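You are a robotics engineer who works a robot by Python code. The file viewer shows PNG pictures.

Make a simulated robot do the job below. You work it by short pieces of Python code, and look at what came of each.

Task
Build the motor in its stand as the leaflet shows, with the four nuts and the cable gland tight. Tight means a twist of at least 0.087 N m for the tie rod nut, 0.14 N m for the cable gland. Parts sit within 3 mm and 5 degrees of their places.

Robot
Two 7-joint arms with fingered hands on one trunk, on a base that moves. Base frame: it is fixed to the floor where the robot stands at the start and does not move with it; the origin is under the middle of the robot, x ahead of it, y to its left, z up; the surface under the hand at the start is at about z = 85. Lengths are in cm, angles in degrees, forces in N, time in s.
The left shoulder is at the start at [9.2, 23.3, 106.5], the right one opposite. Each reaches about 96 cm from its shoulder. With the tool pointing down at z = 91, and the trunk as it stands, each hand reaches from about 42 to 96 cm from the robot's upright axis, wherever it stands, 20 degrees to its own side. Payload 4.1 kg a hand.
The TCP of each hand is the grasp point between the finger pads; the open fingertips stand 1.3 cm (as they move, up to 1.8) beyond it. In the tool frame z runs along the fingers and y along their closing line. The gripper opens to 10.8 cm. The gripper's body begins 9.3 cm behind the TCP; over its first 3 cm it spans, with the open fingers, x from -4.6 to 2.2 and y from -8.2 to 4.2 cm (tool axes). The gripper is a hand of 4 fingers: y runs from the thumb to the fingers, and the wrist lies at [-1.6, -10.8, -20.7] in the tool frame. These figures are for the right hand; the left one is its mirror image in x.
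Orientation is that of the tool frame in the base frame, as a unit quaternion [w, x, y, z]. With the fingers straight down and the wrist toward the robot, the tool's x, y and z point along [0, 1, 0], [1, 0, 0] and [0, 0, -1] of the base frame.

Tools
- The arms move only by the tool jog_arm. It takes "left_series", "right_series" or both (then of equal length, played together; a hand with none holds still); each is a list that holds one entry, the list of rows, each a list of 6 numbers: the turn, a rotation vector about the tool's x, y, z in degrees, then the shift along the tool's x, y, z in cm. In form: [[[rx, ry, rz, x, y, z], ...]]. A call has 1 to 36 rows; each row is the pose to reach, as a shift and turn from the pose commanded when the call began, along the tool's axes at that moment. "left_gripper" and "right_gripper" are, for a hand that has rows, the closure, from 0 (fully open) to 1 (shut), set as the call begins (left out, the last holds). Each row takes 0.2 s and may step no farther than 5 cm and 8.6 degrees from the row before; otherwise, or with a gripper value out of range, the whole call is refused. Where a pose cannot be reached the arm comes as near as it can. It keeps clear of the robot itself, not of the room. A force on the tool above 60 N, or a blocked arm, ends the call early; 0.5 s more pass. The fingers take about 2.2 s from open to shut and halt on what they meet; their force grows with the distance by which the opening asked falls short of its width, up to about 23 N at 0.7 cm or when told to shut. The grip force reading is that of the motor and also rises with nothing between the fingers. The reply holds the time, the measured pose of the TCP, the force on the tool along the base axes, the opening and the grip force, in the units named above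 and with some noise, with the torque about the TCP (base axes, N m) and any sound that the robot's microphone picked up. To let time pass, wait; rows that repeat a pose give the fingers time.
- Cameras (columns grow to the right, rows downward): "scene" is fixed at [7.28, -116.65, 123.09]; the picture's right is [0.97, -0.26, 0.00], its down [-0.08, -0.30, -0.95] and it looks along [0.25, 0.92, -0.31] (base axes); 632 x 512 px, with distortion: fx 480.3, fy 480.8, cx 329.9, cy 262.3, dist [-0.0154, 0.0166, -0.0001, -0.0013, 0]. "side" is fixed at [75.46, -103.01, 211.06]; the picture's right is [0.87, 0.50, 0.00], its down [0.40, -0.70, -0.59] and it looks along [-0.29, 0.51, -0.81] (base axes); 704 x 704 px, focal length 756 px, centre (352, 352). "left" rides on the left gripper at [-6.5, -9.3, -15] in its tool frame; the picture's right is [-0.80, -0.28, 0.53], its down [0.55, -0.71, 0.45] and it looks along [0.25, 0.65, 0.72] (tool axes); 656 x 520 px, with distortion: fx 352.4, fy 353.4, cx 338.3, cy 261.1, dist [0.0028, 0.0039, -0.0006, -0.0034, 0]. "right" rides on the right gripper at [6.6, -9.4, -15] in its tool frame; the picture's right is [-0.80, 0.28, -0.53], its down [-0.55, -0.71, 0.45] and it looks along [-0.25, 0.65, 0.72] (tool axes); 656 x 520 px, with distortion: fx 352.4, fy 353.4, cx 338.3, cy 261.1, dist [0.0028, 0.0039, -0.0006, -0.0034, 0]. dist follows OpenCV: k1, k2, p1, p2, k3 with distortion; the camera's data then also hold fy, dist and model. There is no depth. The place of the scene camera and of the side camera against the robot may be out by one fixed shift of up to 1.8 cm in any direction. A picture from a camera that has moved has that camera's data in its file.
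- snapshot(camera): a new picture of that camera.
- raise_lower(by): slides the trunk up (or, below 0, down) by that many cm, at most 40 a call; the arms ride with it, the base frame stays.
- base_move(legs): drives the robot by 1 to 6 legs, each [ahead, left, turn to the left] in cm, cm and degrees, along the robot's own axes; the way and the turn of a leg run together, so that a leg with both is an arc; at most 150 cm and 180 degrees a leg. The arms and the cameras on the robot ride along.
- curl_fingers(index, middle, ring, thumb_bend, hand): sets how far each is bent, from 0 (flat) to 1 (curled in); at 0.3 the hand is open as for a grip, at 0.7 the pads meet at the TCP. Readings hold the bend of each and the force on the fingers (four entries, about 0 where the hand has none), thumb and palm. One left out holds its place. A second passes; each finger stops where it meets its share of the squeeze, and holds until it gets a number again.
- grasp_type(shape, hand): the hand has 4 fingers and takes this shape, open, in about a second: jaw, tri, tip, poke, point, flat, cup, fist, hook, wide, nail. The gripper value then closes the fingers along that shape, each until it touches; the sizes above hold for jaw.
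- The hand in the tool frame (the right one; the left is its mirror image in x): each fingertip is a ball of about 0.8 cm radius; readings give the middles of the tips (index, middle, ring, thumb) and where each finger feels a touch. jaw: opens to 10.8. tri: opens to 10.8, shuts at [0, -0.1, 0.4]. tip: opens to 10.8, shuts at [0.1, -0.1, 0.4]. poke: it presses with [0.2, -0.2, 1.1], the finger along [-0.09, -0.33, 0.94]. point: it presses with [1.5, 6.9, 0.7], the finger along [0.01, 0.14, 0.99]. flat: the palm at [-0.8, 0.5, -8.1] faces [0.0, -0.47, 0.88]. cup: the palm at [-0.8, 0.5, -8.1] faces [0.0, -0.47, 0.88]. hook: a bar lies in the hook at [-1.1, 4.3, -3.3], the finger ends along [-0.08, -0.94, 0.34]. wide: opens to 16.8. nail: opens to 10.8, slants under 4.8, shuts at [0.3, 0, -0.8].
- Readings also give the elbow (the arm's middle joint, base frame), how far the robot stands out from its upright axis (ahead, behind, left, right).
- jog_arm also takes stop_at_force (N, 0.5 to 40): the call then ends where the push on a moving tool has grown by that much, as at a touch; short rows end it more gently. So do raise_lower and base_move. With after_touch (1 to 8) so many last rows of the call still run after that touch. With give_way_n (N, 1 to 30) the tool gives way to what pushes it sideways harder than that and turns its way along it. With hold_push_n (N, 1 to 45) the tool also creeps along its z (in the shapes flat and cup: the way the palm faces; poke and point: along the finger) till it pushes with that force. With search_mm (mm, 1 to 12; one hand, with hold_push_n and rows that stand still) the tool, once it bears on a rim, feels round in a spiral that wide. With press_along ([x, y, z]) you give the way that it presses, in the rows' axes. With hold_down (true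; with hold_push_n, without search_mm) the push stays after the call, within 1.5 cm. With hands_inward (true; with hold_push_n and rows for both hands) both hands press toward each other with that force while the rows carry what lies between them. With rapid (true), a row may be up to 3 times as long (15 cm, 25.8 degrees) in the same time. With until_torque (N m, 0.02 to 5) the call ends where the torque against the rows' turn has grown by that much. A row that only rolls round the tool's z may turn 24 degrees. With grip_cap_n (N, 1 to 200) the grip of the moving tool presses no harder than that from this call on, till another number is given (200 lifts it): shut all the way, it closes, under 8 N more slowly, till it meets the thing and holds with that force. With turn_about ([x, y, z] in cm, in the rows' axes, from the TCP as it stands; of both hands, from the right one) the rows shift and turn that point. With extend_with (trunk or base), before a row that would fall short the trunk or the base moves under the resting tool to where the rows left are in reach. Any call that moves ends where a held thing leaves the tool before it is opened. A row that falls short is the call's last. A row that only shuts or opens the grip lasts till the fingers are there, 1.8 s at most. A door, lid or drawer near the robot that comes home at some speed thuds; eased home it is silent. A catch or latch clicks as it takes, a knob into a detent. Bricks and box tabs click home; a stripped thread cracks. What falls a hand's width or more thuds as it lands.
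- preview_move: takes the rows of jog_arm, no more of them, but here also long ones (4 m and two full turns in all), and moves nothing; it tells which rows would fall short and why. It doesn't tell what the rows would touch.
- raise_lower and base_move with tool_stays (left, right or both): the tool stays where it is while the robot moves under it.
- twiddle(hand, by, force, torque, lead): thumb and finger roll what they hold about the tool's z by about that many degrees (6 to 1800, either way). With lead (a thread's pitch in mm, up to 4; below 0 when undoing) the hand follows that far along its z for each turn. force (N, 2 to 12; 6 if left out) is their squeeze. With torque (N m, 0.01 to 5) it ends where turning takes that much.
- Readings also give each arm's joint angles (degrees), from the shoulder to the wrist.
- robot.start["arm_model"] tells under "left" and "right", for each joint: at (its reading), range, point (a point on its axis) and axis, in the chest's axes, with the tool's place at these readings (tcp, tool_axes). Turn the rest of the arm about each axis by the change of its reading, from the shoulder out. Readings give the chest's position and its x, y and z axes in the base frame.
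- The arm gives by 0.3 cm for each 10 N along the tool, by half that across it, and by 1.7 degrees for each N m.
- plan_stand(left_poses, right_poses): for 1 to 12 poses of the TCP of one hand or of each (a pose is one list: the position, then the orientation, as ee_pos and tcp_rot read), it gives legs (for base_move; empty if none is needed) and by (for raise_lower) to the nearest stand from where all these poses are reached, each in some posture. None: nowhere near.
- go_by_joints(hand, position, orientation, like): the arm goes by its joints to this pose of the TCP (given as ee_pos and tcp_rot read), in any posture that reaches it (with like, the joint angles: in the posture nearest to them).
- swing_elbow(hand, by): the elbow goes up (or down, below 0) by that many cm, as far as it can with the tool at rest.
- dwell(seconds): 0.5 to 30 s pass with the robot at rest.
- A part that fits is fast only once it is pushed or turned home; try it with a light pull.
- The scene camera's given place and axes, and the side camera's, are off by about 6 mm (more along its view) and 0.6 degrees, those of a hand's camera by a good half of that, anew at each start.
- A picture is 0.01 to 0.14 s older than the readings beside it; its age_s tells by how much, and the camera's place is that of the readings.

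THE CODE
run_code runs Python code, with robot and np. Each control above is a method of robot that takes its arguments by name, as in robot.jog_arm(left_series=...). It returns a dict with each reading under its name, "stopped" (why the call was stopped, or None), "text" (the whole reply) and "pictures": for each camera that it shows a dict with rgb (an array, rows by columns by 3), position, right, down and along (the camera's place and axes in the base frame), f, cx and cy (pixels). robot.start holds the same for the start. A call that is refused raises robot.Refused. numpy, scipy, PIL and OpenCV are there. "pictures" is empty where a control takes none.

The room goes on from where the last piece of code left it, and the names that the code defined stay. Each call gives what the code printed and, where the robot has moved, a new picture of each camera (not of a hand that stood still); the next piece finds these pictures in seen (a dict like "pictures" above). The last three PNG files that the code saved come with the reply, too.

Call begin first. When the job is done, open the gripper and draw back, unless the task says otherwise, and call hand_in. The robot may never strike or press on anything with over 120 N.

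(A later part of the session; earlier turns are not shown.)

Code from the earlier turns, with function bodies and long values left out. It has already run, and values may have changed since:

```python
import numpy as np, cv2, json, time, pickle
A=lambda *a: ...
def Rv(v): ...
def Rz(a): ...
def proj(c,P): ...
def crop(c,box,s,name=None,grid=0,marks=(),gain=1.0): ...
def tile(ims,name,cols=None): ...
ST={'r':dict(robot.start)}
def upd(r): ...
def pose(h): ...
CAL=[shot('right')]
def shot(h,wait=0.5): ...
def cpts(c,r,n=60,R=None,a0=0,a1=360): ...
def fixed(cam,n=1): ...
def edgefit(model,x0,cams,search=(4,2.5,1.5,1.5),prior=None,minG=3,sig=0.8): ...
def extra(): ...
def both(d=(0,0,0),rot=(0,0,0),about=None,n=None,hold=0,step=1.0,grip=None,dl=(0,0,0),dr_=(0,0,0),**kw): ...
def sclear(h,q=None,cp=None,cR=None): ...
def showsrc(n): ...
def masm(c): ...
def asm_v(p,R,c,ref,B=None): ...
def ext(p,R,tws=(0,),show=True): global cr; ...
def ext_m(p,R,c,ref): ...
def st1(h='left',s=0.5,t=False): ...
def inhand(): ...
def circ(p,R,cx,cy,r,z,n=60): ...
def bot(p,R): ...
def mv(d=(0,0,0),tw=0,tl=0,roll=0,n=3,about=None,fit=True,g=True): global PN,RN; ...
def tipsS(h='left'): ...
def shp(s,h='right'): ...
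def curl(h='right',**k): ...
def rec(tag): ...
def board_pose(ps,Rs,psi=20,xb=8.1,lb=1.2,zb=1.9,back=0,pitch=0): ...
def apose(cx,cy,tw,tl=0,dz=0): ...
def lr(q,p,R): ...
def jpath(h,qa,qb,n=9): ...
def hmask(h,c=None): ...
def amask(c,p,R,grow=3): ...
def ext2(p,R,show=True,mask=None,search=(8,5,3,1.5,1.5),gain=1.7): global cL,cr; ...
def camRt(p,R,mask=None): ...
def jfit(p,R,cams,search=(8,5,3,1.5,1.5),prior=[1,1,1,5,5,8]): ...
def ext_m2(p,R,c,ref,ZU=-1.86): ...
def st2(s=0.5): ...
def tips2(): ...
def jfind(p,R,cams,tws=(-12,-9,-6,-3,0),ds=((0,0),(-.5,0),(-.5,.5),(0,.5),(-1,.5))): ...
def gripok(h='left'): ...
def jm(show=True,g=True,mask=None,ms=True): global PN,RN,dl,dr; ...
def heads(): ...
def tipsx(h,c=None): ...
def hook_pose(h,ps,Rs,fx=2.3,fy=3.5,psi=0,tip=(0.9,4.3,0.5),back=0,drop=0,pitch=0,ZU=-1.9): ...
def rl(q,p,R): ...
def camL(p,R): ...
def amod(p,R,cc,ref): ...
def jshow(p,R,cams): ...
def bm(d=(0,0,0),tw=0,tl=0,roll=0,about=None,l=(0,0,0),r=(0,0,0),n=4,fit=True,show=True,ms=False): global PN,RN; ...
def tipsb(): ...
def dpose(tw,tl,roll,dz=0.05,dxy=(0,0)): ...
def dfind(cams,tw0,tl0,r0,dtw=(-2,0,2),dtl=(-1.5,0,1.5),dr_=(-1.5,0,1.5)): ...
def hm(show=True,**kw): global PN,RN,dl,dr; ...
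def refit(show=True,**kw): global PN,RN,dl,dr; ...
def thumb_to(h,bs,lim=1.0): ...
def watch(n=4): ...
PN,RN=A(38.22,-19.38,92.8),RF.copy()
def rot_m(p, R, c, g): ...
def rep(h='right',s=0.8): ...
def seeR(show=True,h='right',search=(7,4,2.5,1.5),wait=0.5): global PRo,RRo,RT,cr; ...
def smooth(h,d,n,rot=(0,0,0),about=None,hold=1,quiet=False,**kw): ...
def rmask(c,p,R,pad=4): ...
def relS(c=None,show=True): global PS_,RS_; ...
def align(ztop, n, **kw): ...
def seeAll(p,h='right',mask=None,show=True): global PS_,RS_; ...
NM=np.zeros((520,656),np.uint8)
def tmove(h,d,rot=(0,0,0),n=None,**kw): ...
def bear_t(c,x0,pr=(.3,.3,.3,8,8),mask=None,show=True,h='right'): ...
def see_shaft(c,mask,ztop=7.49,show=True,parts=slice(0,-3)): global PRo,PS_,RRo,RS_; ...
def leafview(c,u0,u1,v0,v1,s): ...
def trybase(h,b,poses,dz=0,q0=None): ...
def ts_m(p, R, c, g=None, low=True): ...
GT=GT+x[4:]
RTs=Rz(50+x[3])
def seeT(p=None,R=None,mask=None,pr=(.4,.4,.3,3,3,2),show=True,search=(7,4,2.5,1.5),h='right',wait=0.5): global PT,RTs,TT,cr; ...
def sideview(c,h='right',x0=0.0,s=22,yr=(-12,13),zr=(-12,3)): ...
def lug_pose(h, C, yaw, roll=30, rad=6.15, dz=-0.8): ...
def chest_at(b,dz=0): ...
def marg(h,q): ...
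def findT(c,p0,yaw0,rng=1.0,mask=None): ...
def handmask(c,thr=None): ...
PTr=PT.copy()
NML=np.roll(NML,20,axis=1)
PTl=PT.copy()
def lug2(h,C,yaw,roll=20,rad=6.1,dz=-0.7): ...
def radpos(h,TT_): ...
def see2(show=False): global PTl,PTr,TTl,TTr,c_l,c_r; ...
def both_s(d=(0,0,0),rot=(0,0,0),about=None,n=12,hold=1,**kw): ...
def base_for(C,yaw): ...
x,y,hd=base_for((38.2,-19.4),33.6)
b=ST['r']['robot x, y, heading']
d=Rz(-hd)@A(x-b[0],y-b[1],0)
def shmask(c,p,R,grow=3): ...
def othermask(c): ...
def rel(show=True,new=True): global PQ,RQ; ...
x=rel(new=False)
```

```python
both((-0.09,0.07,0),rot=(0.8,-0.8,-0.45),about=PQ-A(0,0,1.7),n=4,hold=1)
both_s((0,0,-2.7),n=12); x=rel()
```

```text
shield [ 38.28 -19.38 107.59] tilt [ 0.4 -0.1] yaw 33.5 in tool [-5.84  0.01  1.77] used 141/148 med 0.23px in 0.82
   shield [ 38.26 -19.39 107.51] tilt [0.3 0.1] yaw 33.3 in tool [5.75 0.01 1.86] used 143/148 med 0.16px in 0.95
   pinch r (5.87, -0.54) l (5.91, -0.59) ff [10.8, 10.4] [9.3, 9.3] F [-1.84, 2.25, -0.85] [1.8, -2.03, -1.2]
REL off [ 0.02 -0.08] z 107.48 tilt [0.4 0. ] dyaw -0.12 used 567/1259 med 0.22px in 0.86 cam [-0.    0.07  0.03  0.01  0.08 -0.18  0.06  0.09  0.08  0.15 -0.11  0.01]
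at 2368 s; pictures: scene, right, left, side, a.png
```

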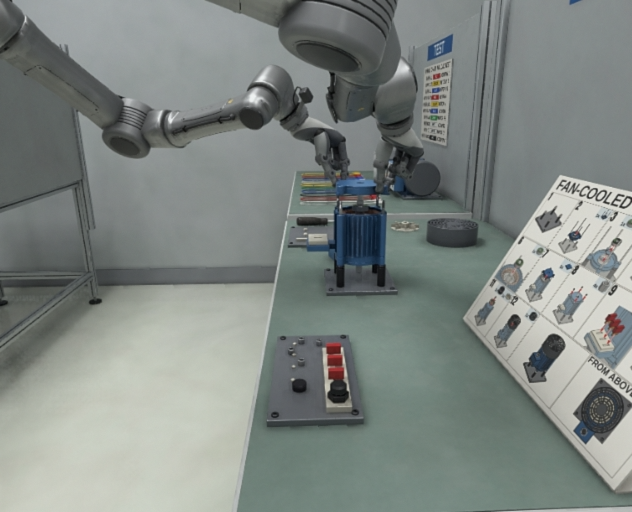

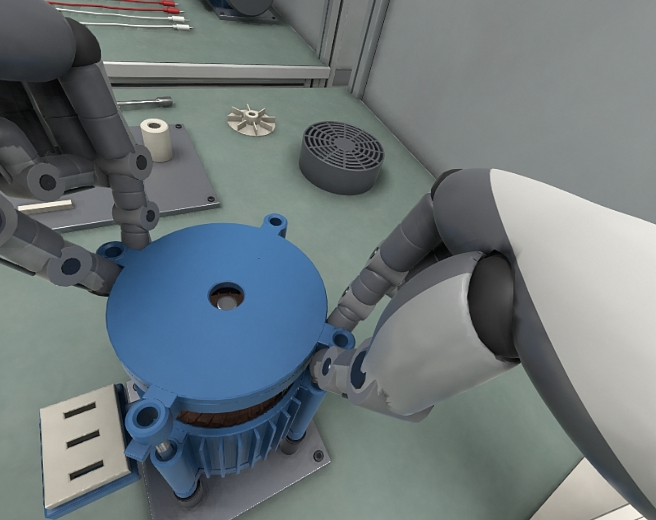

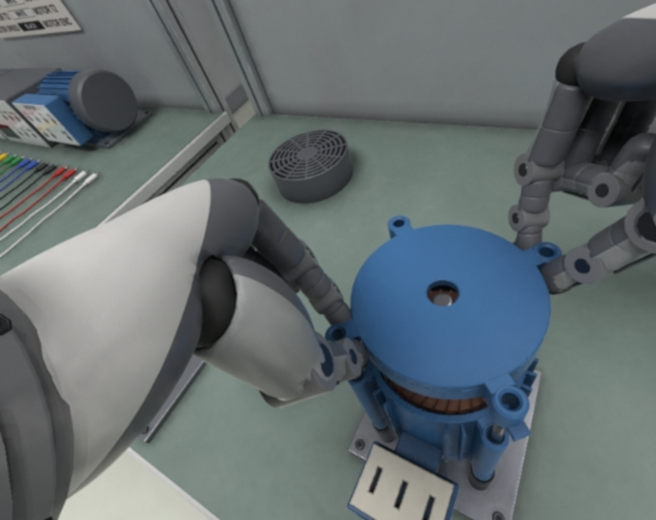

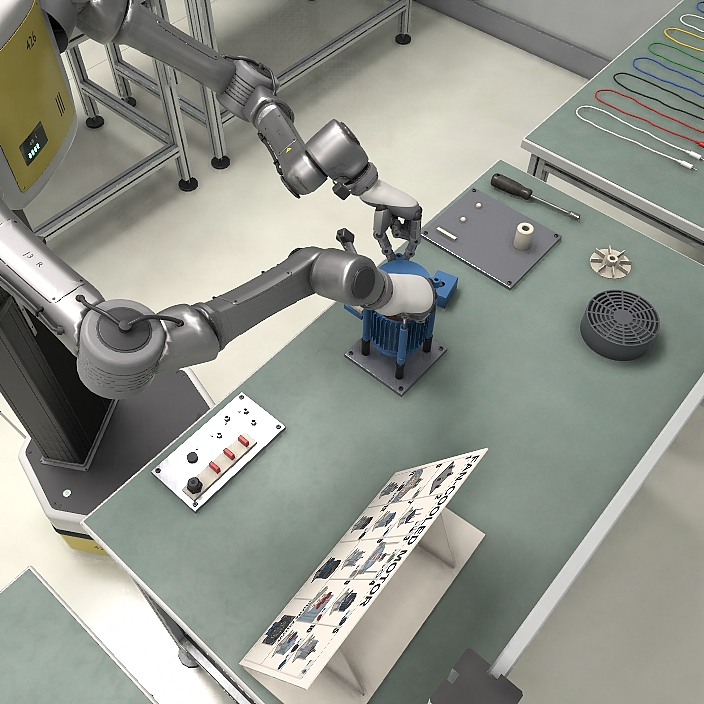

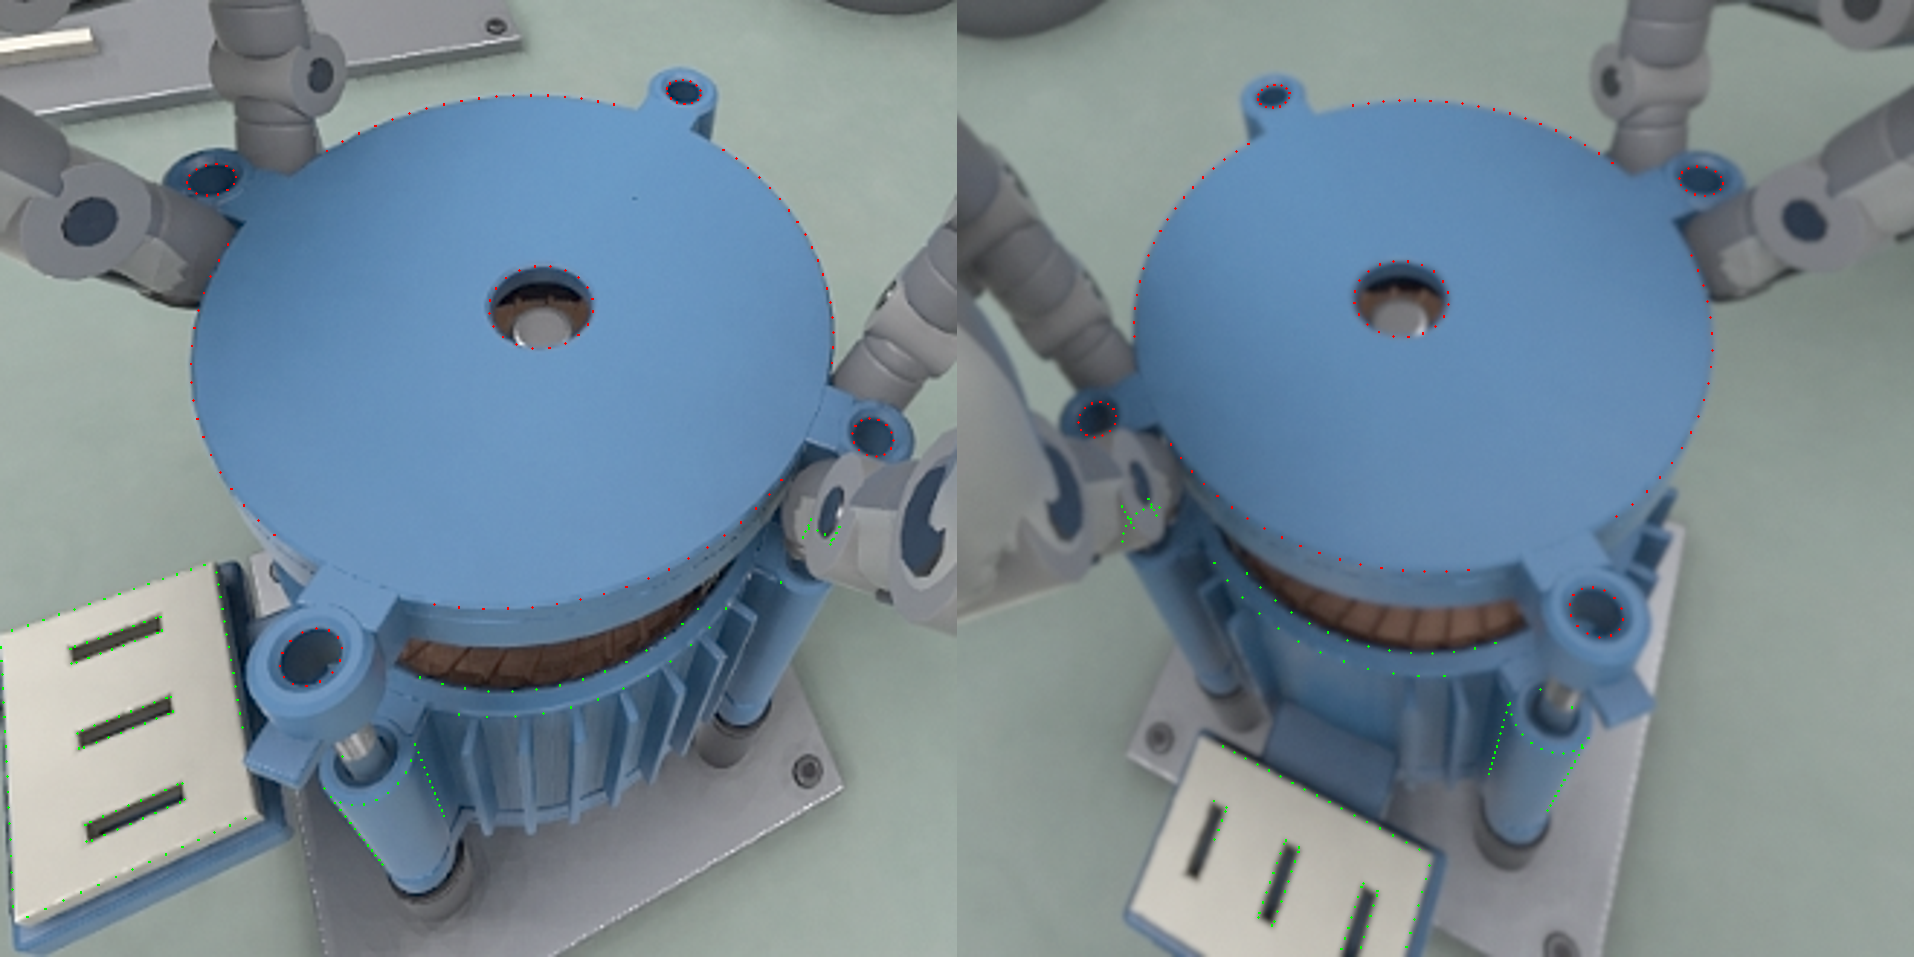

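```python
def fz2(s=0.6):
    r=upd(robot.dwell(seconds=s)); a=A(r['right_mean force']); b=A(r['left_mean force'])
    print('   z %.2f'%((pose('left')[0][2]+pose('right')[0][2])/2),'Fr',a,'Fl',b,'sum',(a+b).round(1),'ff',r['right_finger forces'][::4],r['left_finger forces'][::4]); return a+b
both((-0.02,0.07,0),rot=(0,-0.3,0.1),about=PQ-A(0,0,1.7),n=2)
for dz in (0.5,0.3,0.25,0.25,0.25,0.3):
    both((0,0,-dz),n=3); f=fz2()
    if f[2]>-1.0: break
x=rel()
```

```text
z 106.72 Fr [-1.35  2.49 -0.93] Fl [ 1.4 -1.9 -1.1] sum [ 0.   0.6 -2. ] ff [10.7, 10.4] [8.9, 9.0]
   z 106.49 Fr [-1.29  1.81 -1.19] Fl [ 1.2  -1.59 -1.69] sum [-0.1  0.2 -2.9] ff [10.4, 10.2] [9.2, 9.2]
   z 106.23 Fr [-2.17  2.17 -1.46] Fl [ 2.06 -2.11 -1.24] sum [-0.1  0.1 -2.7] ff [10.6, 10.4] [9.5, 9.5]
   z 105.91 Fr [-1.65  2.21 -1.12] Fl [ 1.76 -2.6  -1.11] sum [ 0.1 -0.4 -2.2] ff [10.3, 10.3] [9.3, 9.4]
   z 105.73 Fr [-1.65  2.33 -1.23] Fl [ 2.08 -2.56 -0.81] sum [ 0.4 -0.2 -2. ] ff [10.7, 10.3] [9.0, 9.1]
   z 105.37 Fr [-1.8   2.01 -1.53] Fl [ 2.14 -2.42 -1.49] sum [ 0.3 -0.4 -3. ] ff [10.5, 10.3] [9.3, 9.5]
   shield [ 38.19 -19.18 105.74] tilt [-0.  -0.1] yaw 33.6 in tool [-5.82  0.02  1.78] used 140/148 med 0.24px in 0.82
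   shield [ 38.13 -19.28 105.65] tilt [-0.1  0.2] yaw 33.4 in tool [ 5.71 -0.01  1.87] used 140/148 med 0.13px in 0.92
   pinch r (5.83, -0.54) l (5.87, -0.59) ff [10.5, 10.4] [9.0, 9.1] F [-1.49, 2.41, -0.85] [1.92, -2.38, -1.31]
REL off [-0.04  0.01] z 105.66 tilt [0.1 0. ] dyaw 0.03 used 514/1244 med 0.19px in 0.87 cam [-0.05  0.09 -0.01 -0.08 -0.09 -0.19  0.03  0.2   0.05  0.08 -0.27  0.07]
at 2380 s; pictures: scene, right, left, side, a.png
```

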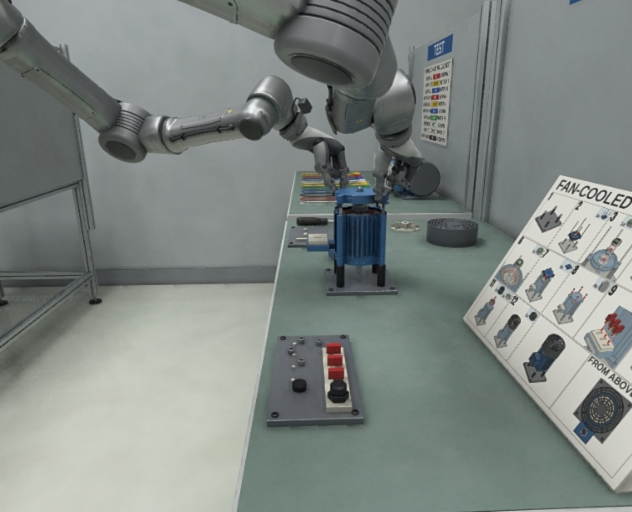

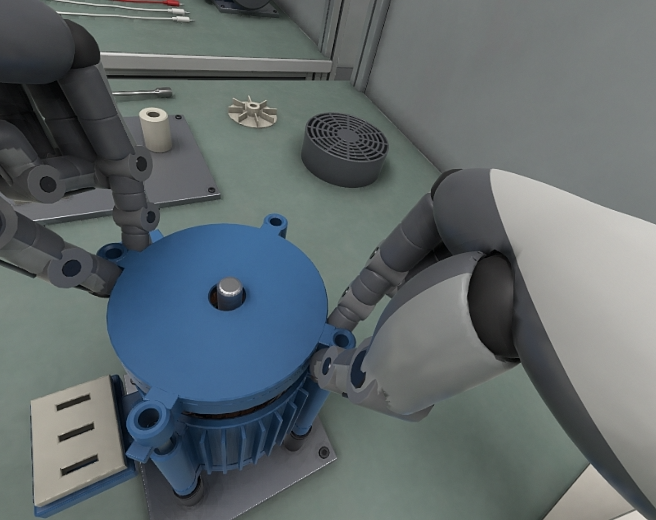

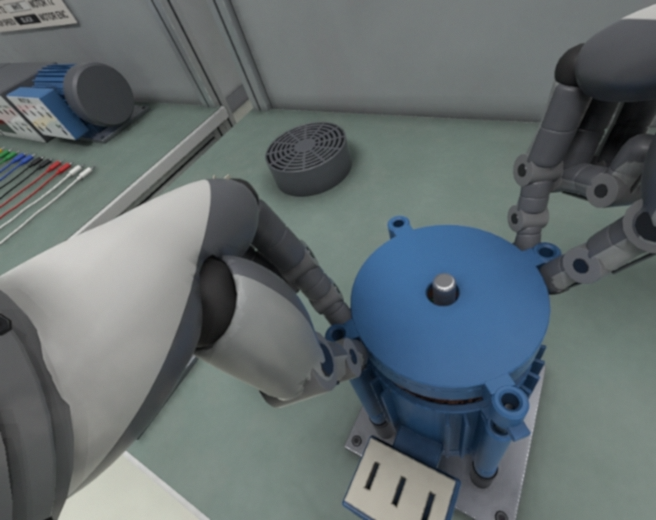

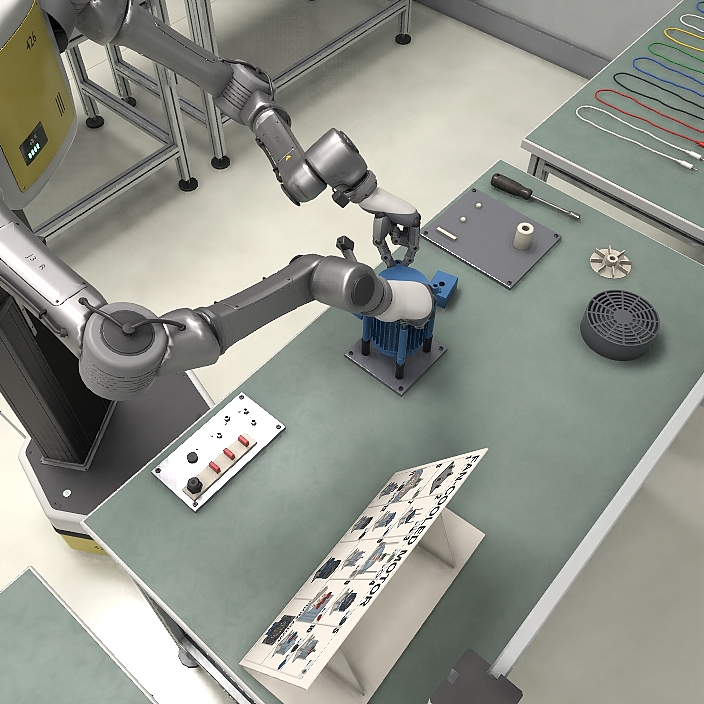

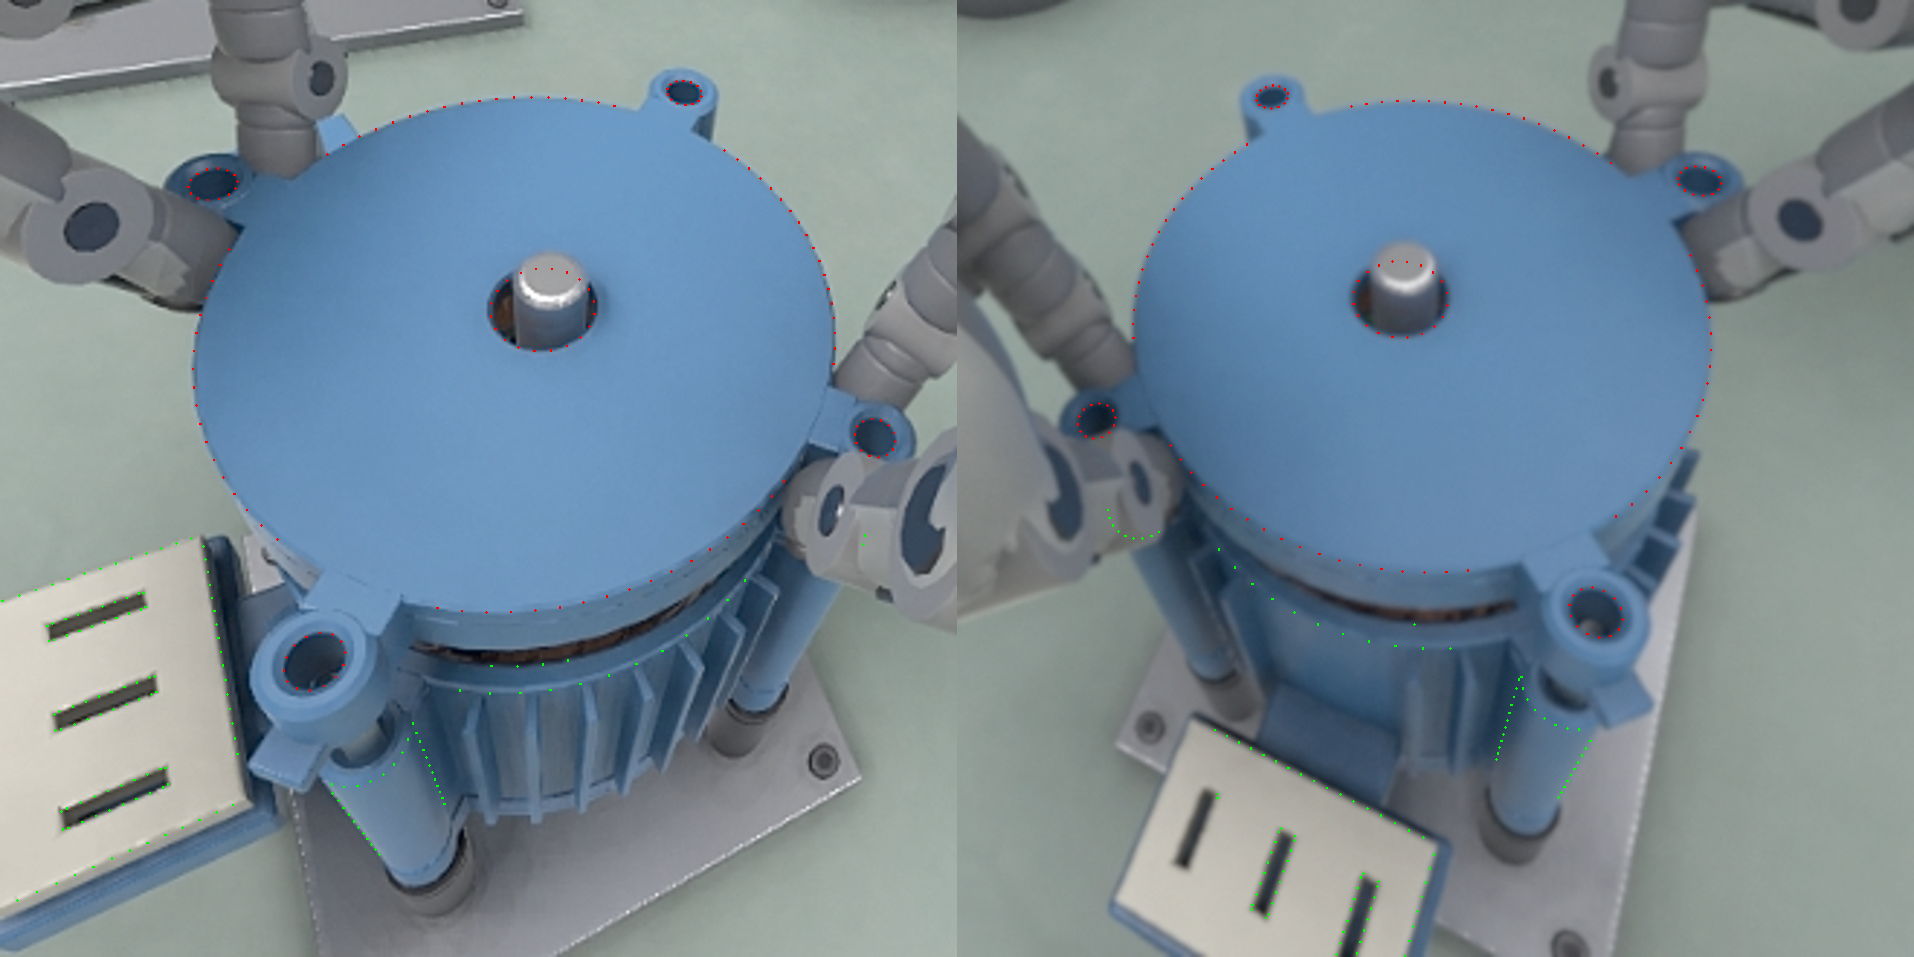

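```python
for dz in (0.5,0.4,0.3,0.3,0.3,0.25,0.2,0.15,0.15):
    both((0,0,-dz),n=3); f=fz2()
    if f[2]>-0.5: break
x=rel()
```

```text
z 104.83 Fr [-2.07  2.07 -1.67] Fl [ 1.81 -2.32 -1.38] sum [-0.3 -0.2 -3. ] ff [10.4, 10.3] [9.3, 9.7]
   z 104.50 Fr [-1.93  2.03 -1.32] Fl [ 1.76 -3.02 -1.53] sum [-0.2 -1.  -2.8] ff [10.5, 10.3] [9.1, 9.7]
   z 104.16 Fr [-1.81  2.64 -1.21] Fl [ 1.99 -3.08 -1.08] sum [ 0.2 -0.4 -2.3] ff [10.6, 10.4] [9.2, 9.9]
   z 103.90 Fr [-1.97  2.37 -0.99] Fl [ 1.88 -2.81 -1.24] sum [-0.1 -0.4 -2.2] ff [9.8, 10.1] [9.1, 9.7]
   z 103.64 Fr [-1.92  3.07 -1.39] Fl [ 2.56 -3.38 -1.39] sum [ 0.6 -0.3 -2.8] ff [9.5, 10.1] [9.4, 9.8]
   z 103.32 Fr [-2.03  3.47 -1.09] Fl [ 2.04 -3.58 -1.39] sum [ 0.  -0.1 -2.5] ff [9.7, 10.2] [9.7, 10.2]
   z 103.31 Fr [-1.67  3.16 -0.48] Fl [ 1.81 -3.97 -0.19] sum [ 0.1 -0.8 -0.7] ff [9.7, 9.4] [9.2, 10.5]
   z 103.27 Fr [-2.42  2.11  3.79] Fl [ 0.54 -3.88  4.79] sum [-1.9 -1.8  8.6] ff [9.5, 10.8] [8.2, 10.1]
   shield [ 38.16 -19.37 103.6 ] tilt [ 0.3 -0.6] yaw 32.6 in tool [-5.82 -0.03  1.92] used 124/148 med 0.24px in 0.71
   shield [ 38.14 -19.43 103.39] tilt [-0.7 -0.1] yaw 31.9 in tool [ 5.57 -0.03  2.  ] used 120/148 med 0.22px in 0.85
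   pinch r (5.65, -0.34) l (5.89, -0.42) ff [9.5, 10.9] [8.2, 10.1] F [-2.28, 1.8, 3.94] [0.8, -3.91, 5.16]
REL off [-0.03 -0.09] z 103.42 tilt [-0.  -0.3] dyaw -1.35 used 430/1224 med 0.21px in 0.82 cam [-0.04  0.04 -0.   -0.12 -0.15 -0.26  0.03  0.1   0.1   0.25 -0.15  0.26]
at 2394 s; pictures: scene, right, left, side, a.png
```

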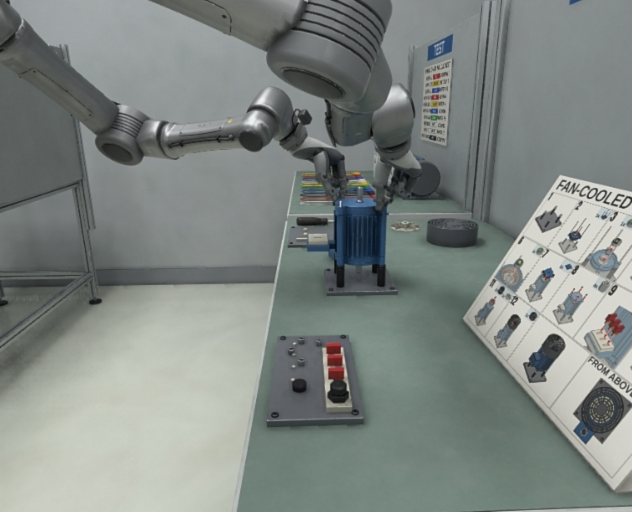

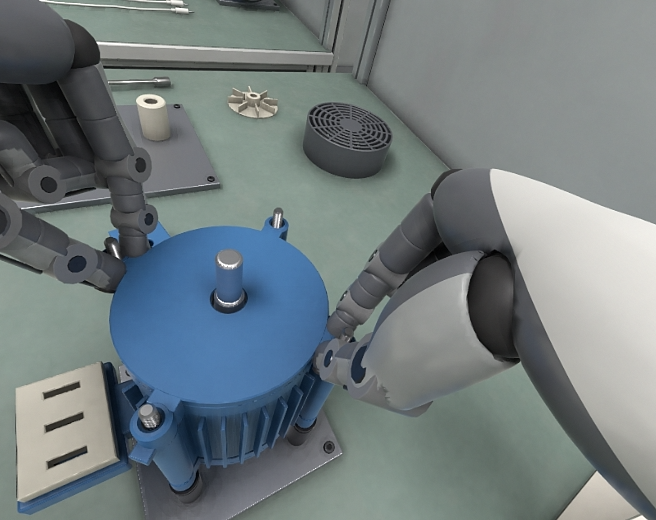

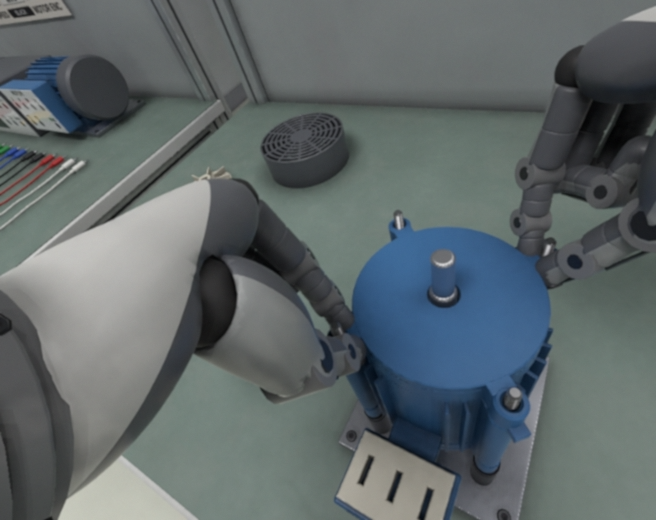

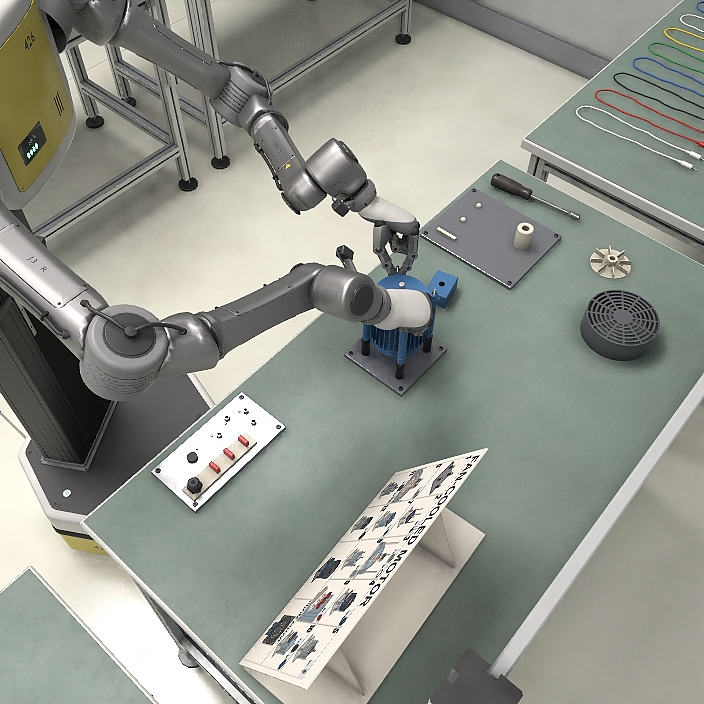

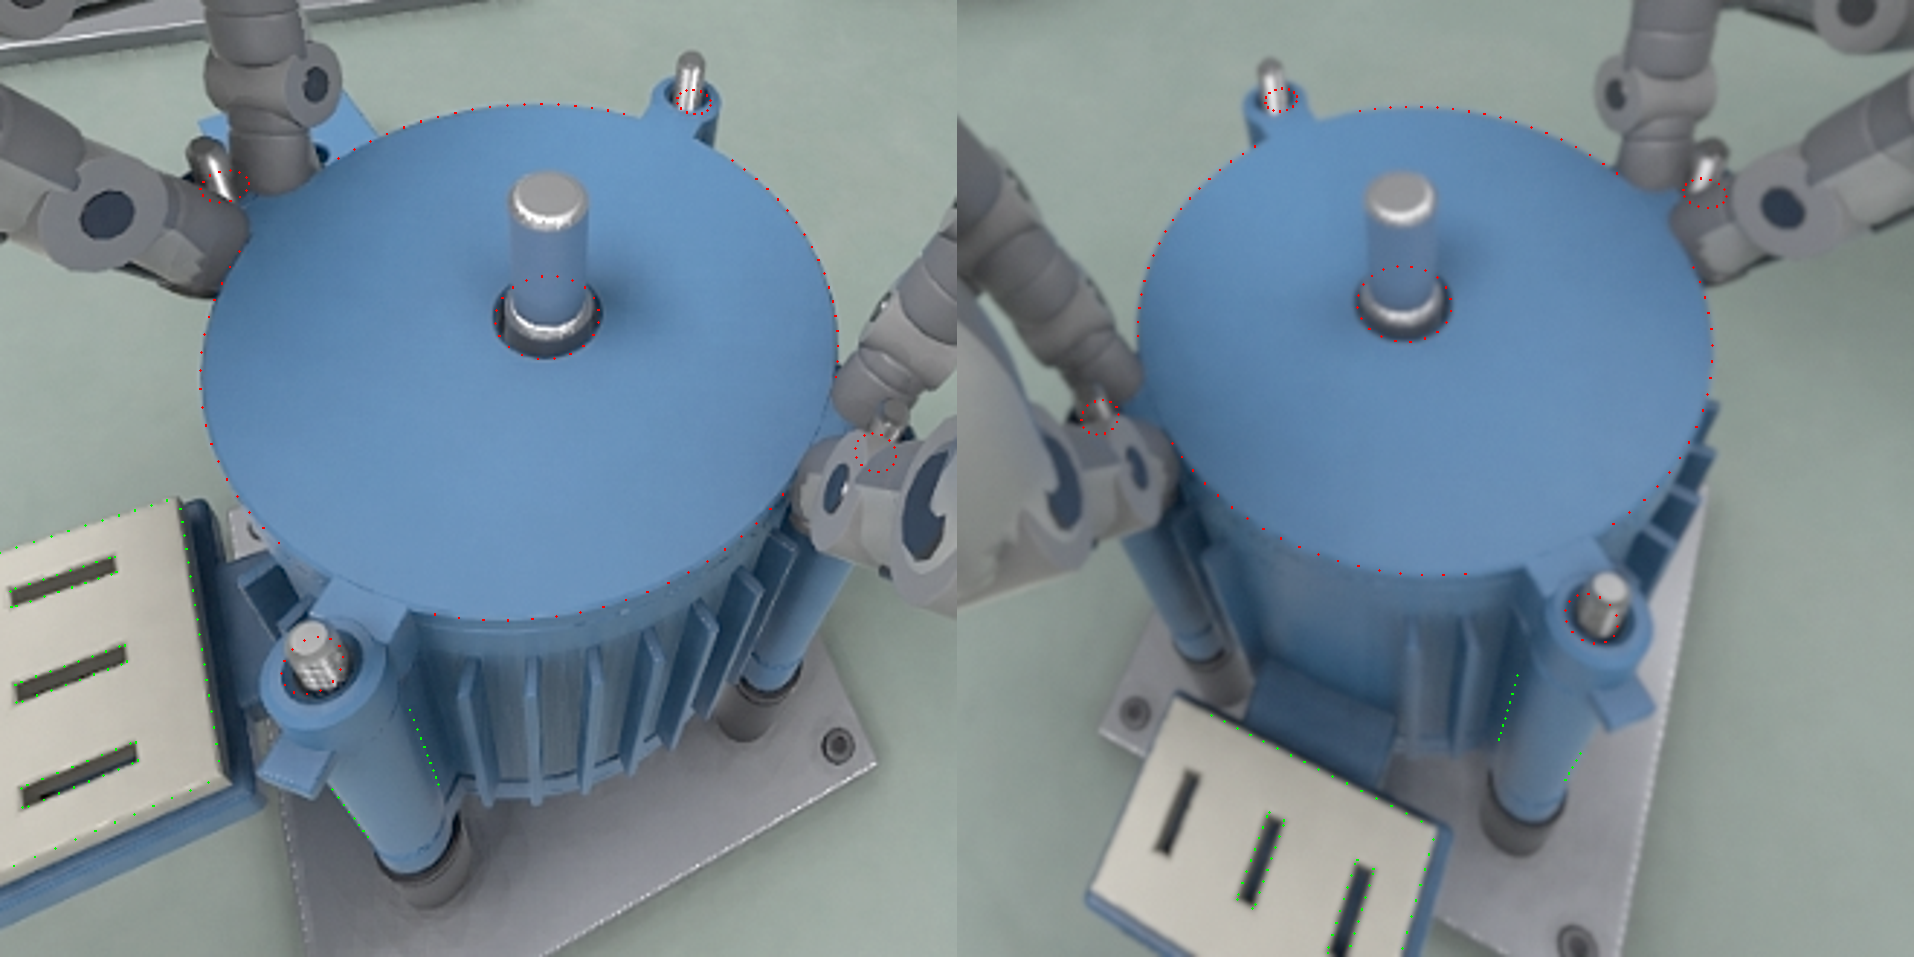

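```python
both((0,0,0.15),n=4,hold=2,grip=0.7); fz2()
both((0,0,3.5),n=7,hold=1); fz2()
def ts_m2(p,R,c):
    o=[cpts(p,GT[0],18,R,a+12,a+78) for a in (0,90,180,270)]
    for k in range(4):
        L=p+R@Rz(90*k)@A(6.185,0,GT[2]); v=R.T@(c['vpos']-L); a=np.degrees(np.arctan2(v[1],v[0]))
        o+=[cpts(L,GT[3],8,R,a-70,a+70)]
    return o
c_r=shot('right'); c_l=shot('left',0)
for c in (c_r,c_l): c['vpos']=c['position'].copy()
ts_m0=ts_m; ts_m=ts_m2
PTl=PTr=A(38.2,-19.42,103.35); RTs=Rz(33.6)
x=rel(new=False)
```

```text
z 103.20 Fr [-0.39  0.11 -0.19] Fl [ 0.41  0.07 -0.06] sum [ 0.   0.2 -0.2] ff [0.0, 0.1] [0.0, 0.0]
   z 106.74 Fr [0.23 0.32 0.  ] Fl [ 0.14  0.25 -0.62] sum [ 0.4  0.6 -0.6] ff [0.0, 0.0] [0.0, 0.0]
REL off [-0.08 -0.1 ] z 103.43 tilt [-0.2 -0.2] dyaw -0.83 used 406/1162 med 0.20px in 0.88 cam [ 0.05 -0.03  0.1   0.01 -0.13  0.13  0.06  0.13  0.1   0.02 -0.17  0.34]
at 2401 s; pictures: scene, right, left, side, a.png
```

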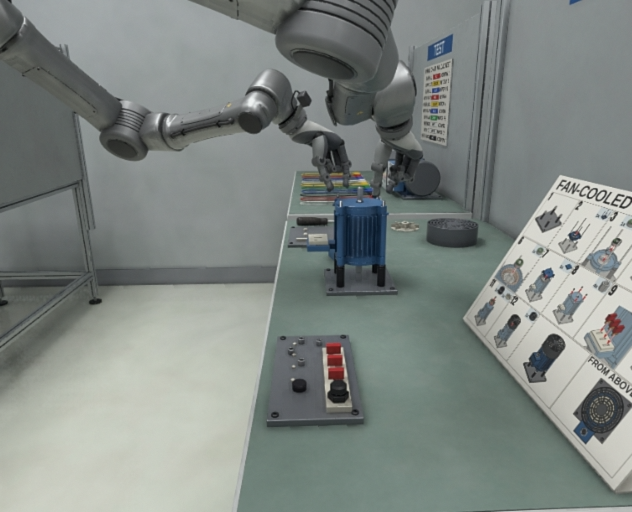

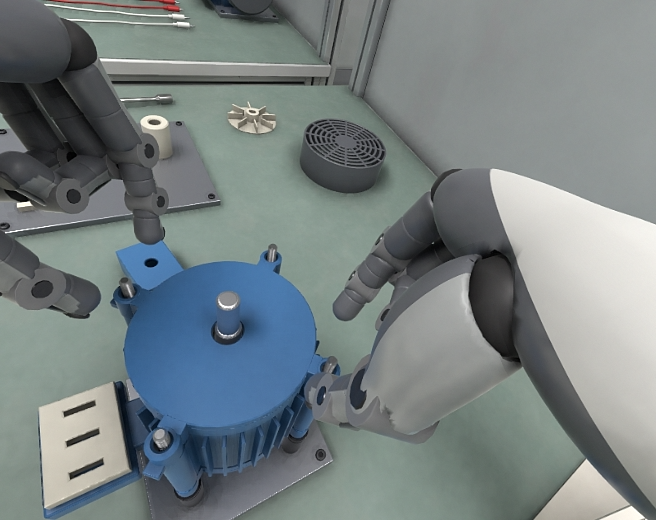

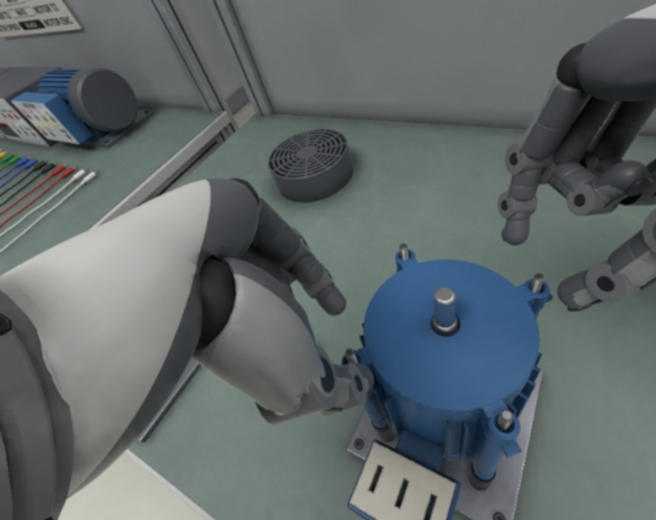

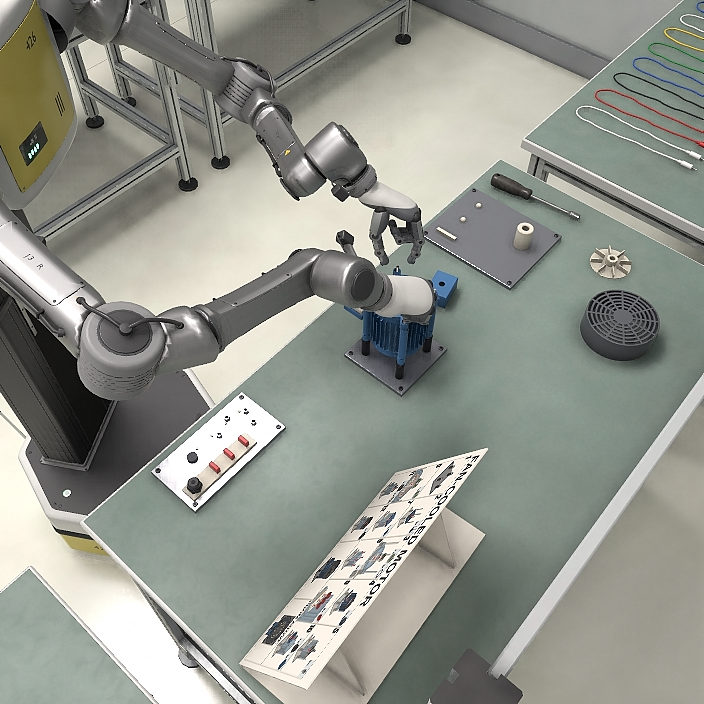

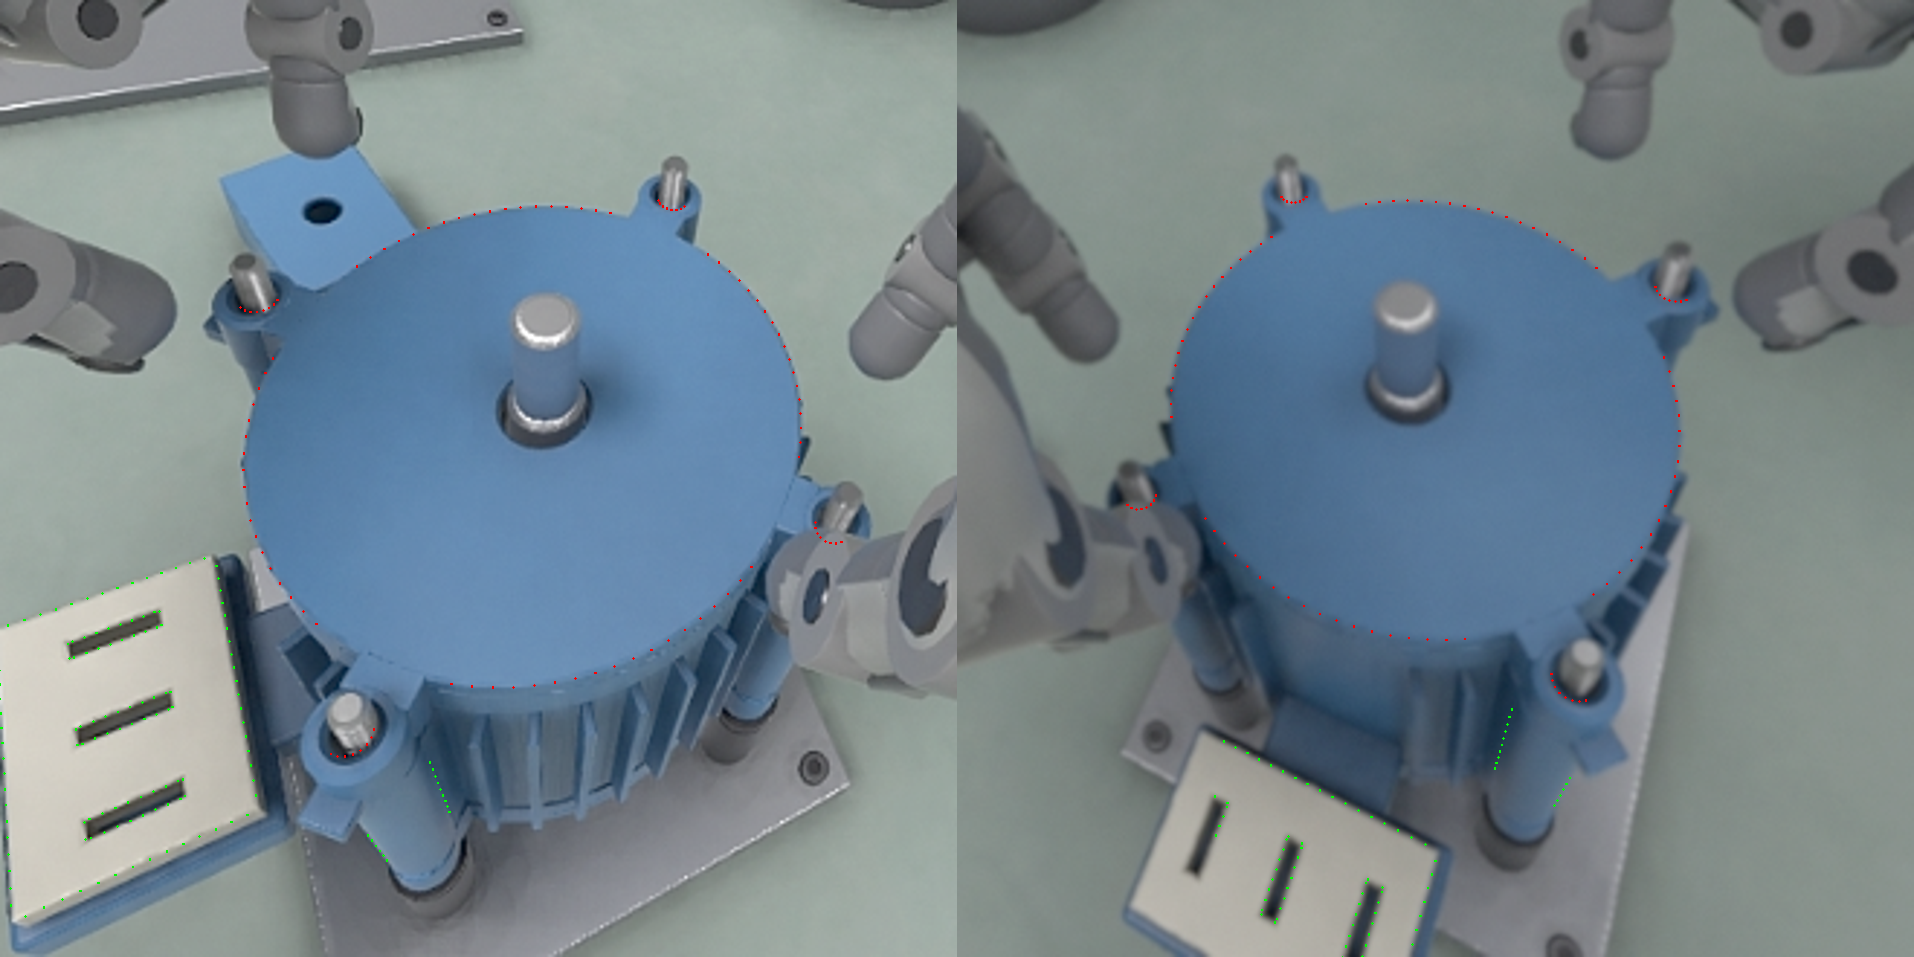

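```python
cs=fixed('scene',4)
u=proj(cs,A([[38.2,-19.4,102]]))[0]
im1=crop(cs,(u[0]-40,u[1]-30,u[0]+40,u[1]+30),11,gain=1.5)
im2=crop(c_r,(130,400,330,500),4.5,gain=1.8); im3=crop(c_l,(350,370,550,470),4.5,gain=2.0)
tile([im1,im2,im3],'a.png',cols=2)
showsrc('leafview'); print(type(CAL), len(CAL)); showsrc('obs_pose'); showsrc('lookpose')
```

```text
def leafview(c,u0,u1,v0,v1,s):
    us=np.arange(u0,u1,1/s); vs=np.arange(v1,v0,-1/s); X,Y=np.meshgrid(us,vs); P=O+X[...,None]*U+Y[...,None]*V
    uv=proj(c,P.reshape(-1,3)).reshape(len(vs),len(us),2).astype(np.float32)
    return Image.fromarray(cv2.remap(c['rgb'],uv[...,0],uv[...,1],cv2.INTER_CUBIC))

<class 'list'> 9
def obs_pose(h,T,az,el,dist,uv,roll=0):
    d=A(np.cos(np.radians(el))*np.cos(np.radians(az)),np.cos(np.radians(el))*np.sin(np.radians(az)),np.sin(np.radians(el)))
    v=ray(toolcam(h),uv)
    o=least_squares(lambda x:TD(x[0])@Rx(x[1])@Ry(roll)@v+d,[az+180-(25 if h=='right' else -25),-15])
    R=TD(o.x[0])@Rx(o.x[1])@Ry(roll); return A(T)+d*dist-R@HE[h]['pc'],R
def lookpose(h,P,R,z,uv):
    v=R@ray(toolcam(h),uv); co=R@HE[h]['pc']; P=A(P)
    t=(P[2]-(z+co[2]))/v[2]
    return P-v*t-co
at 2401 s; pictures: a.png
```

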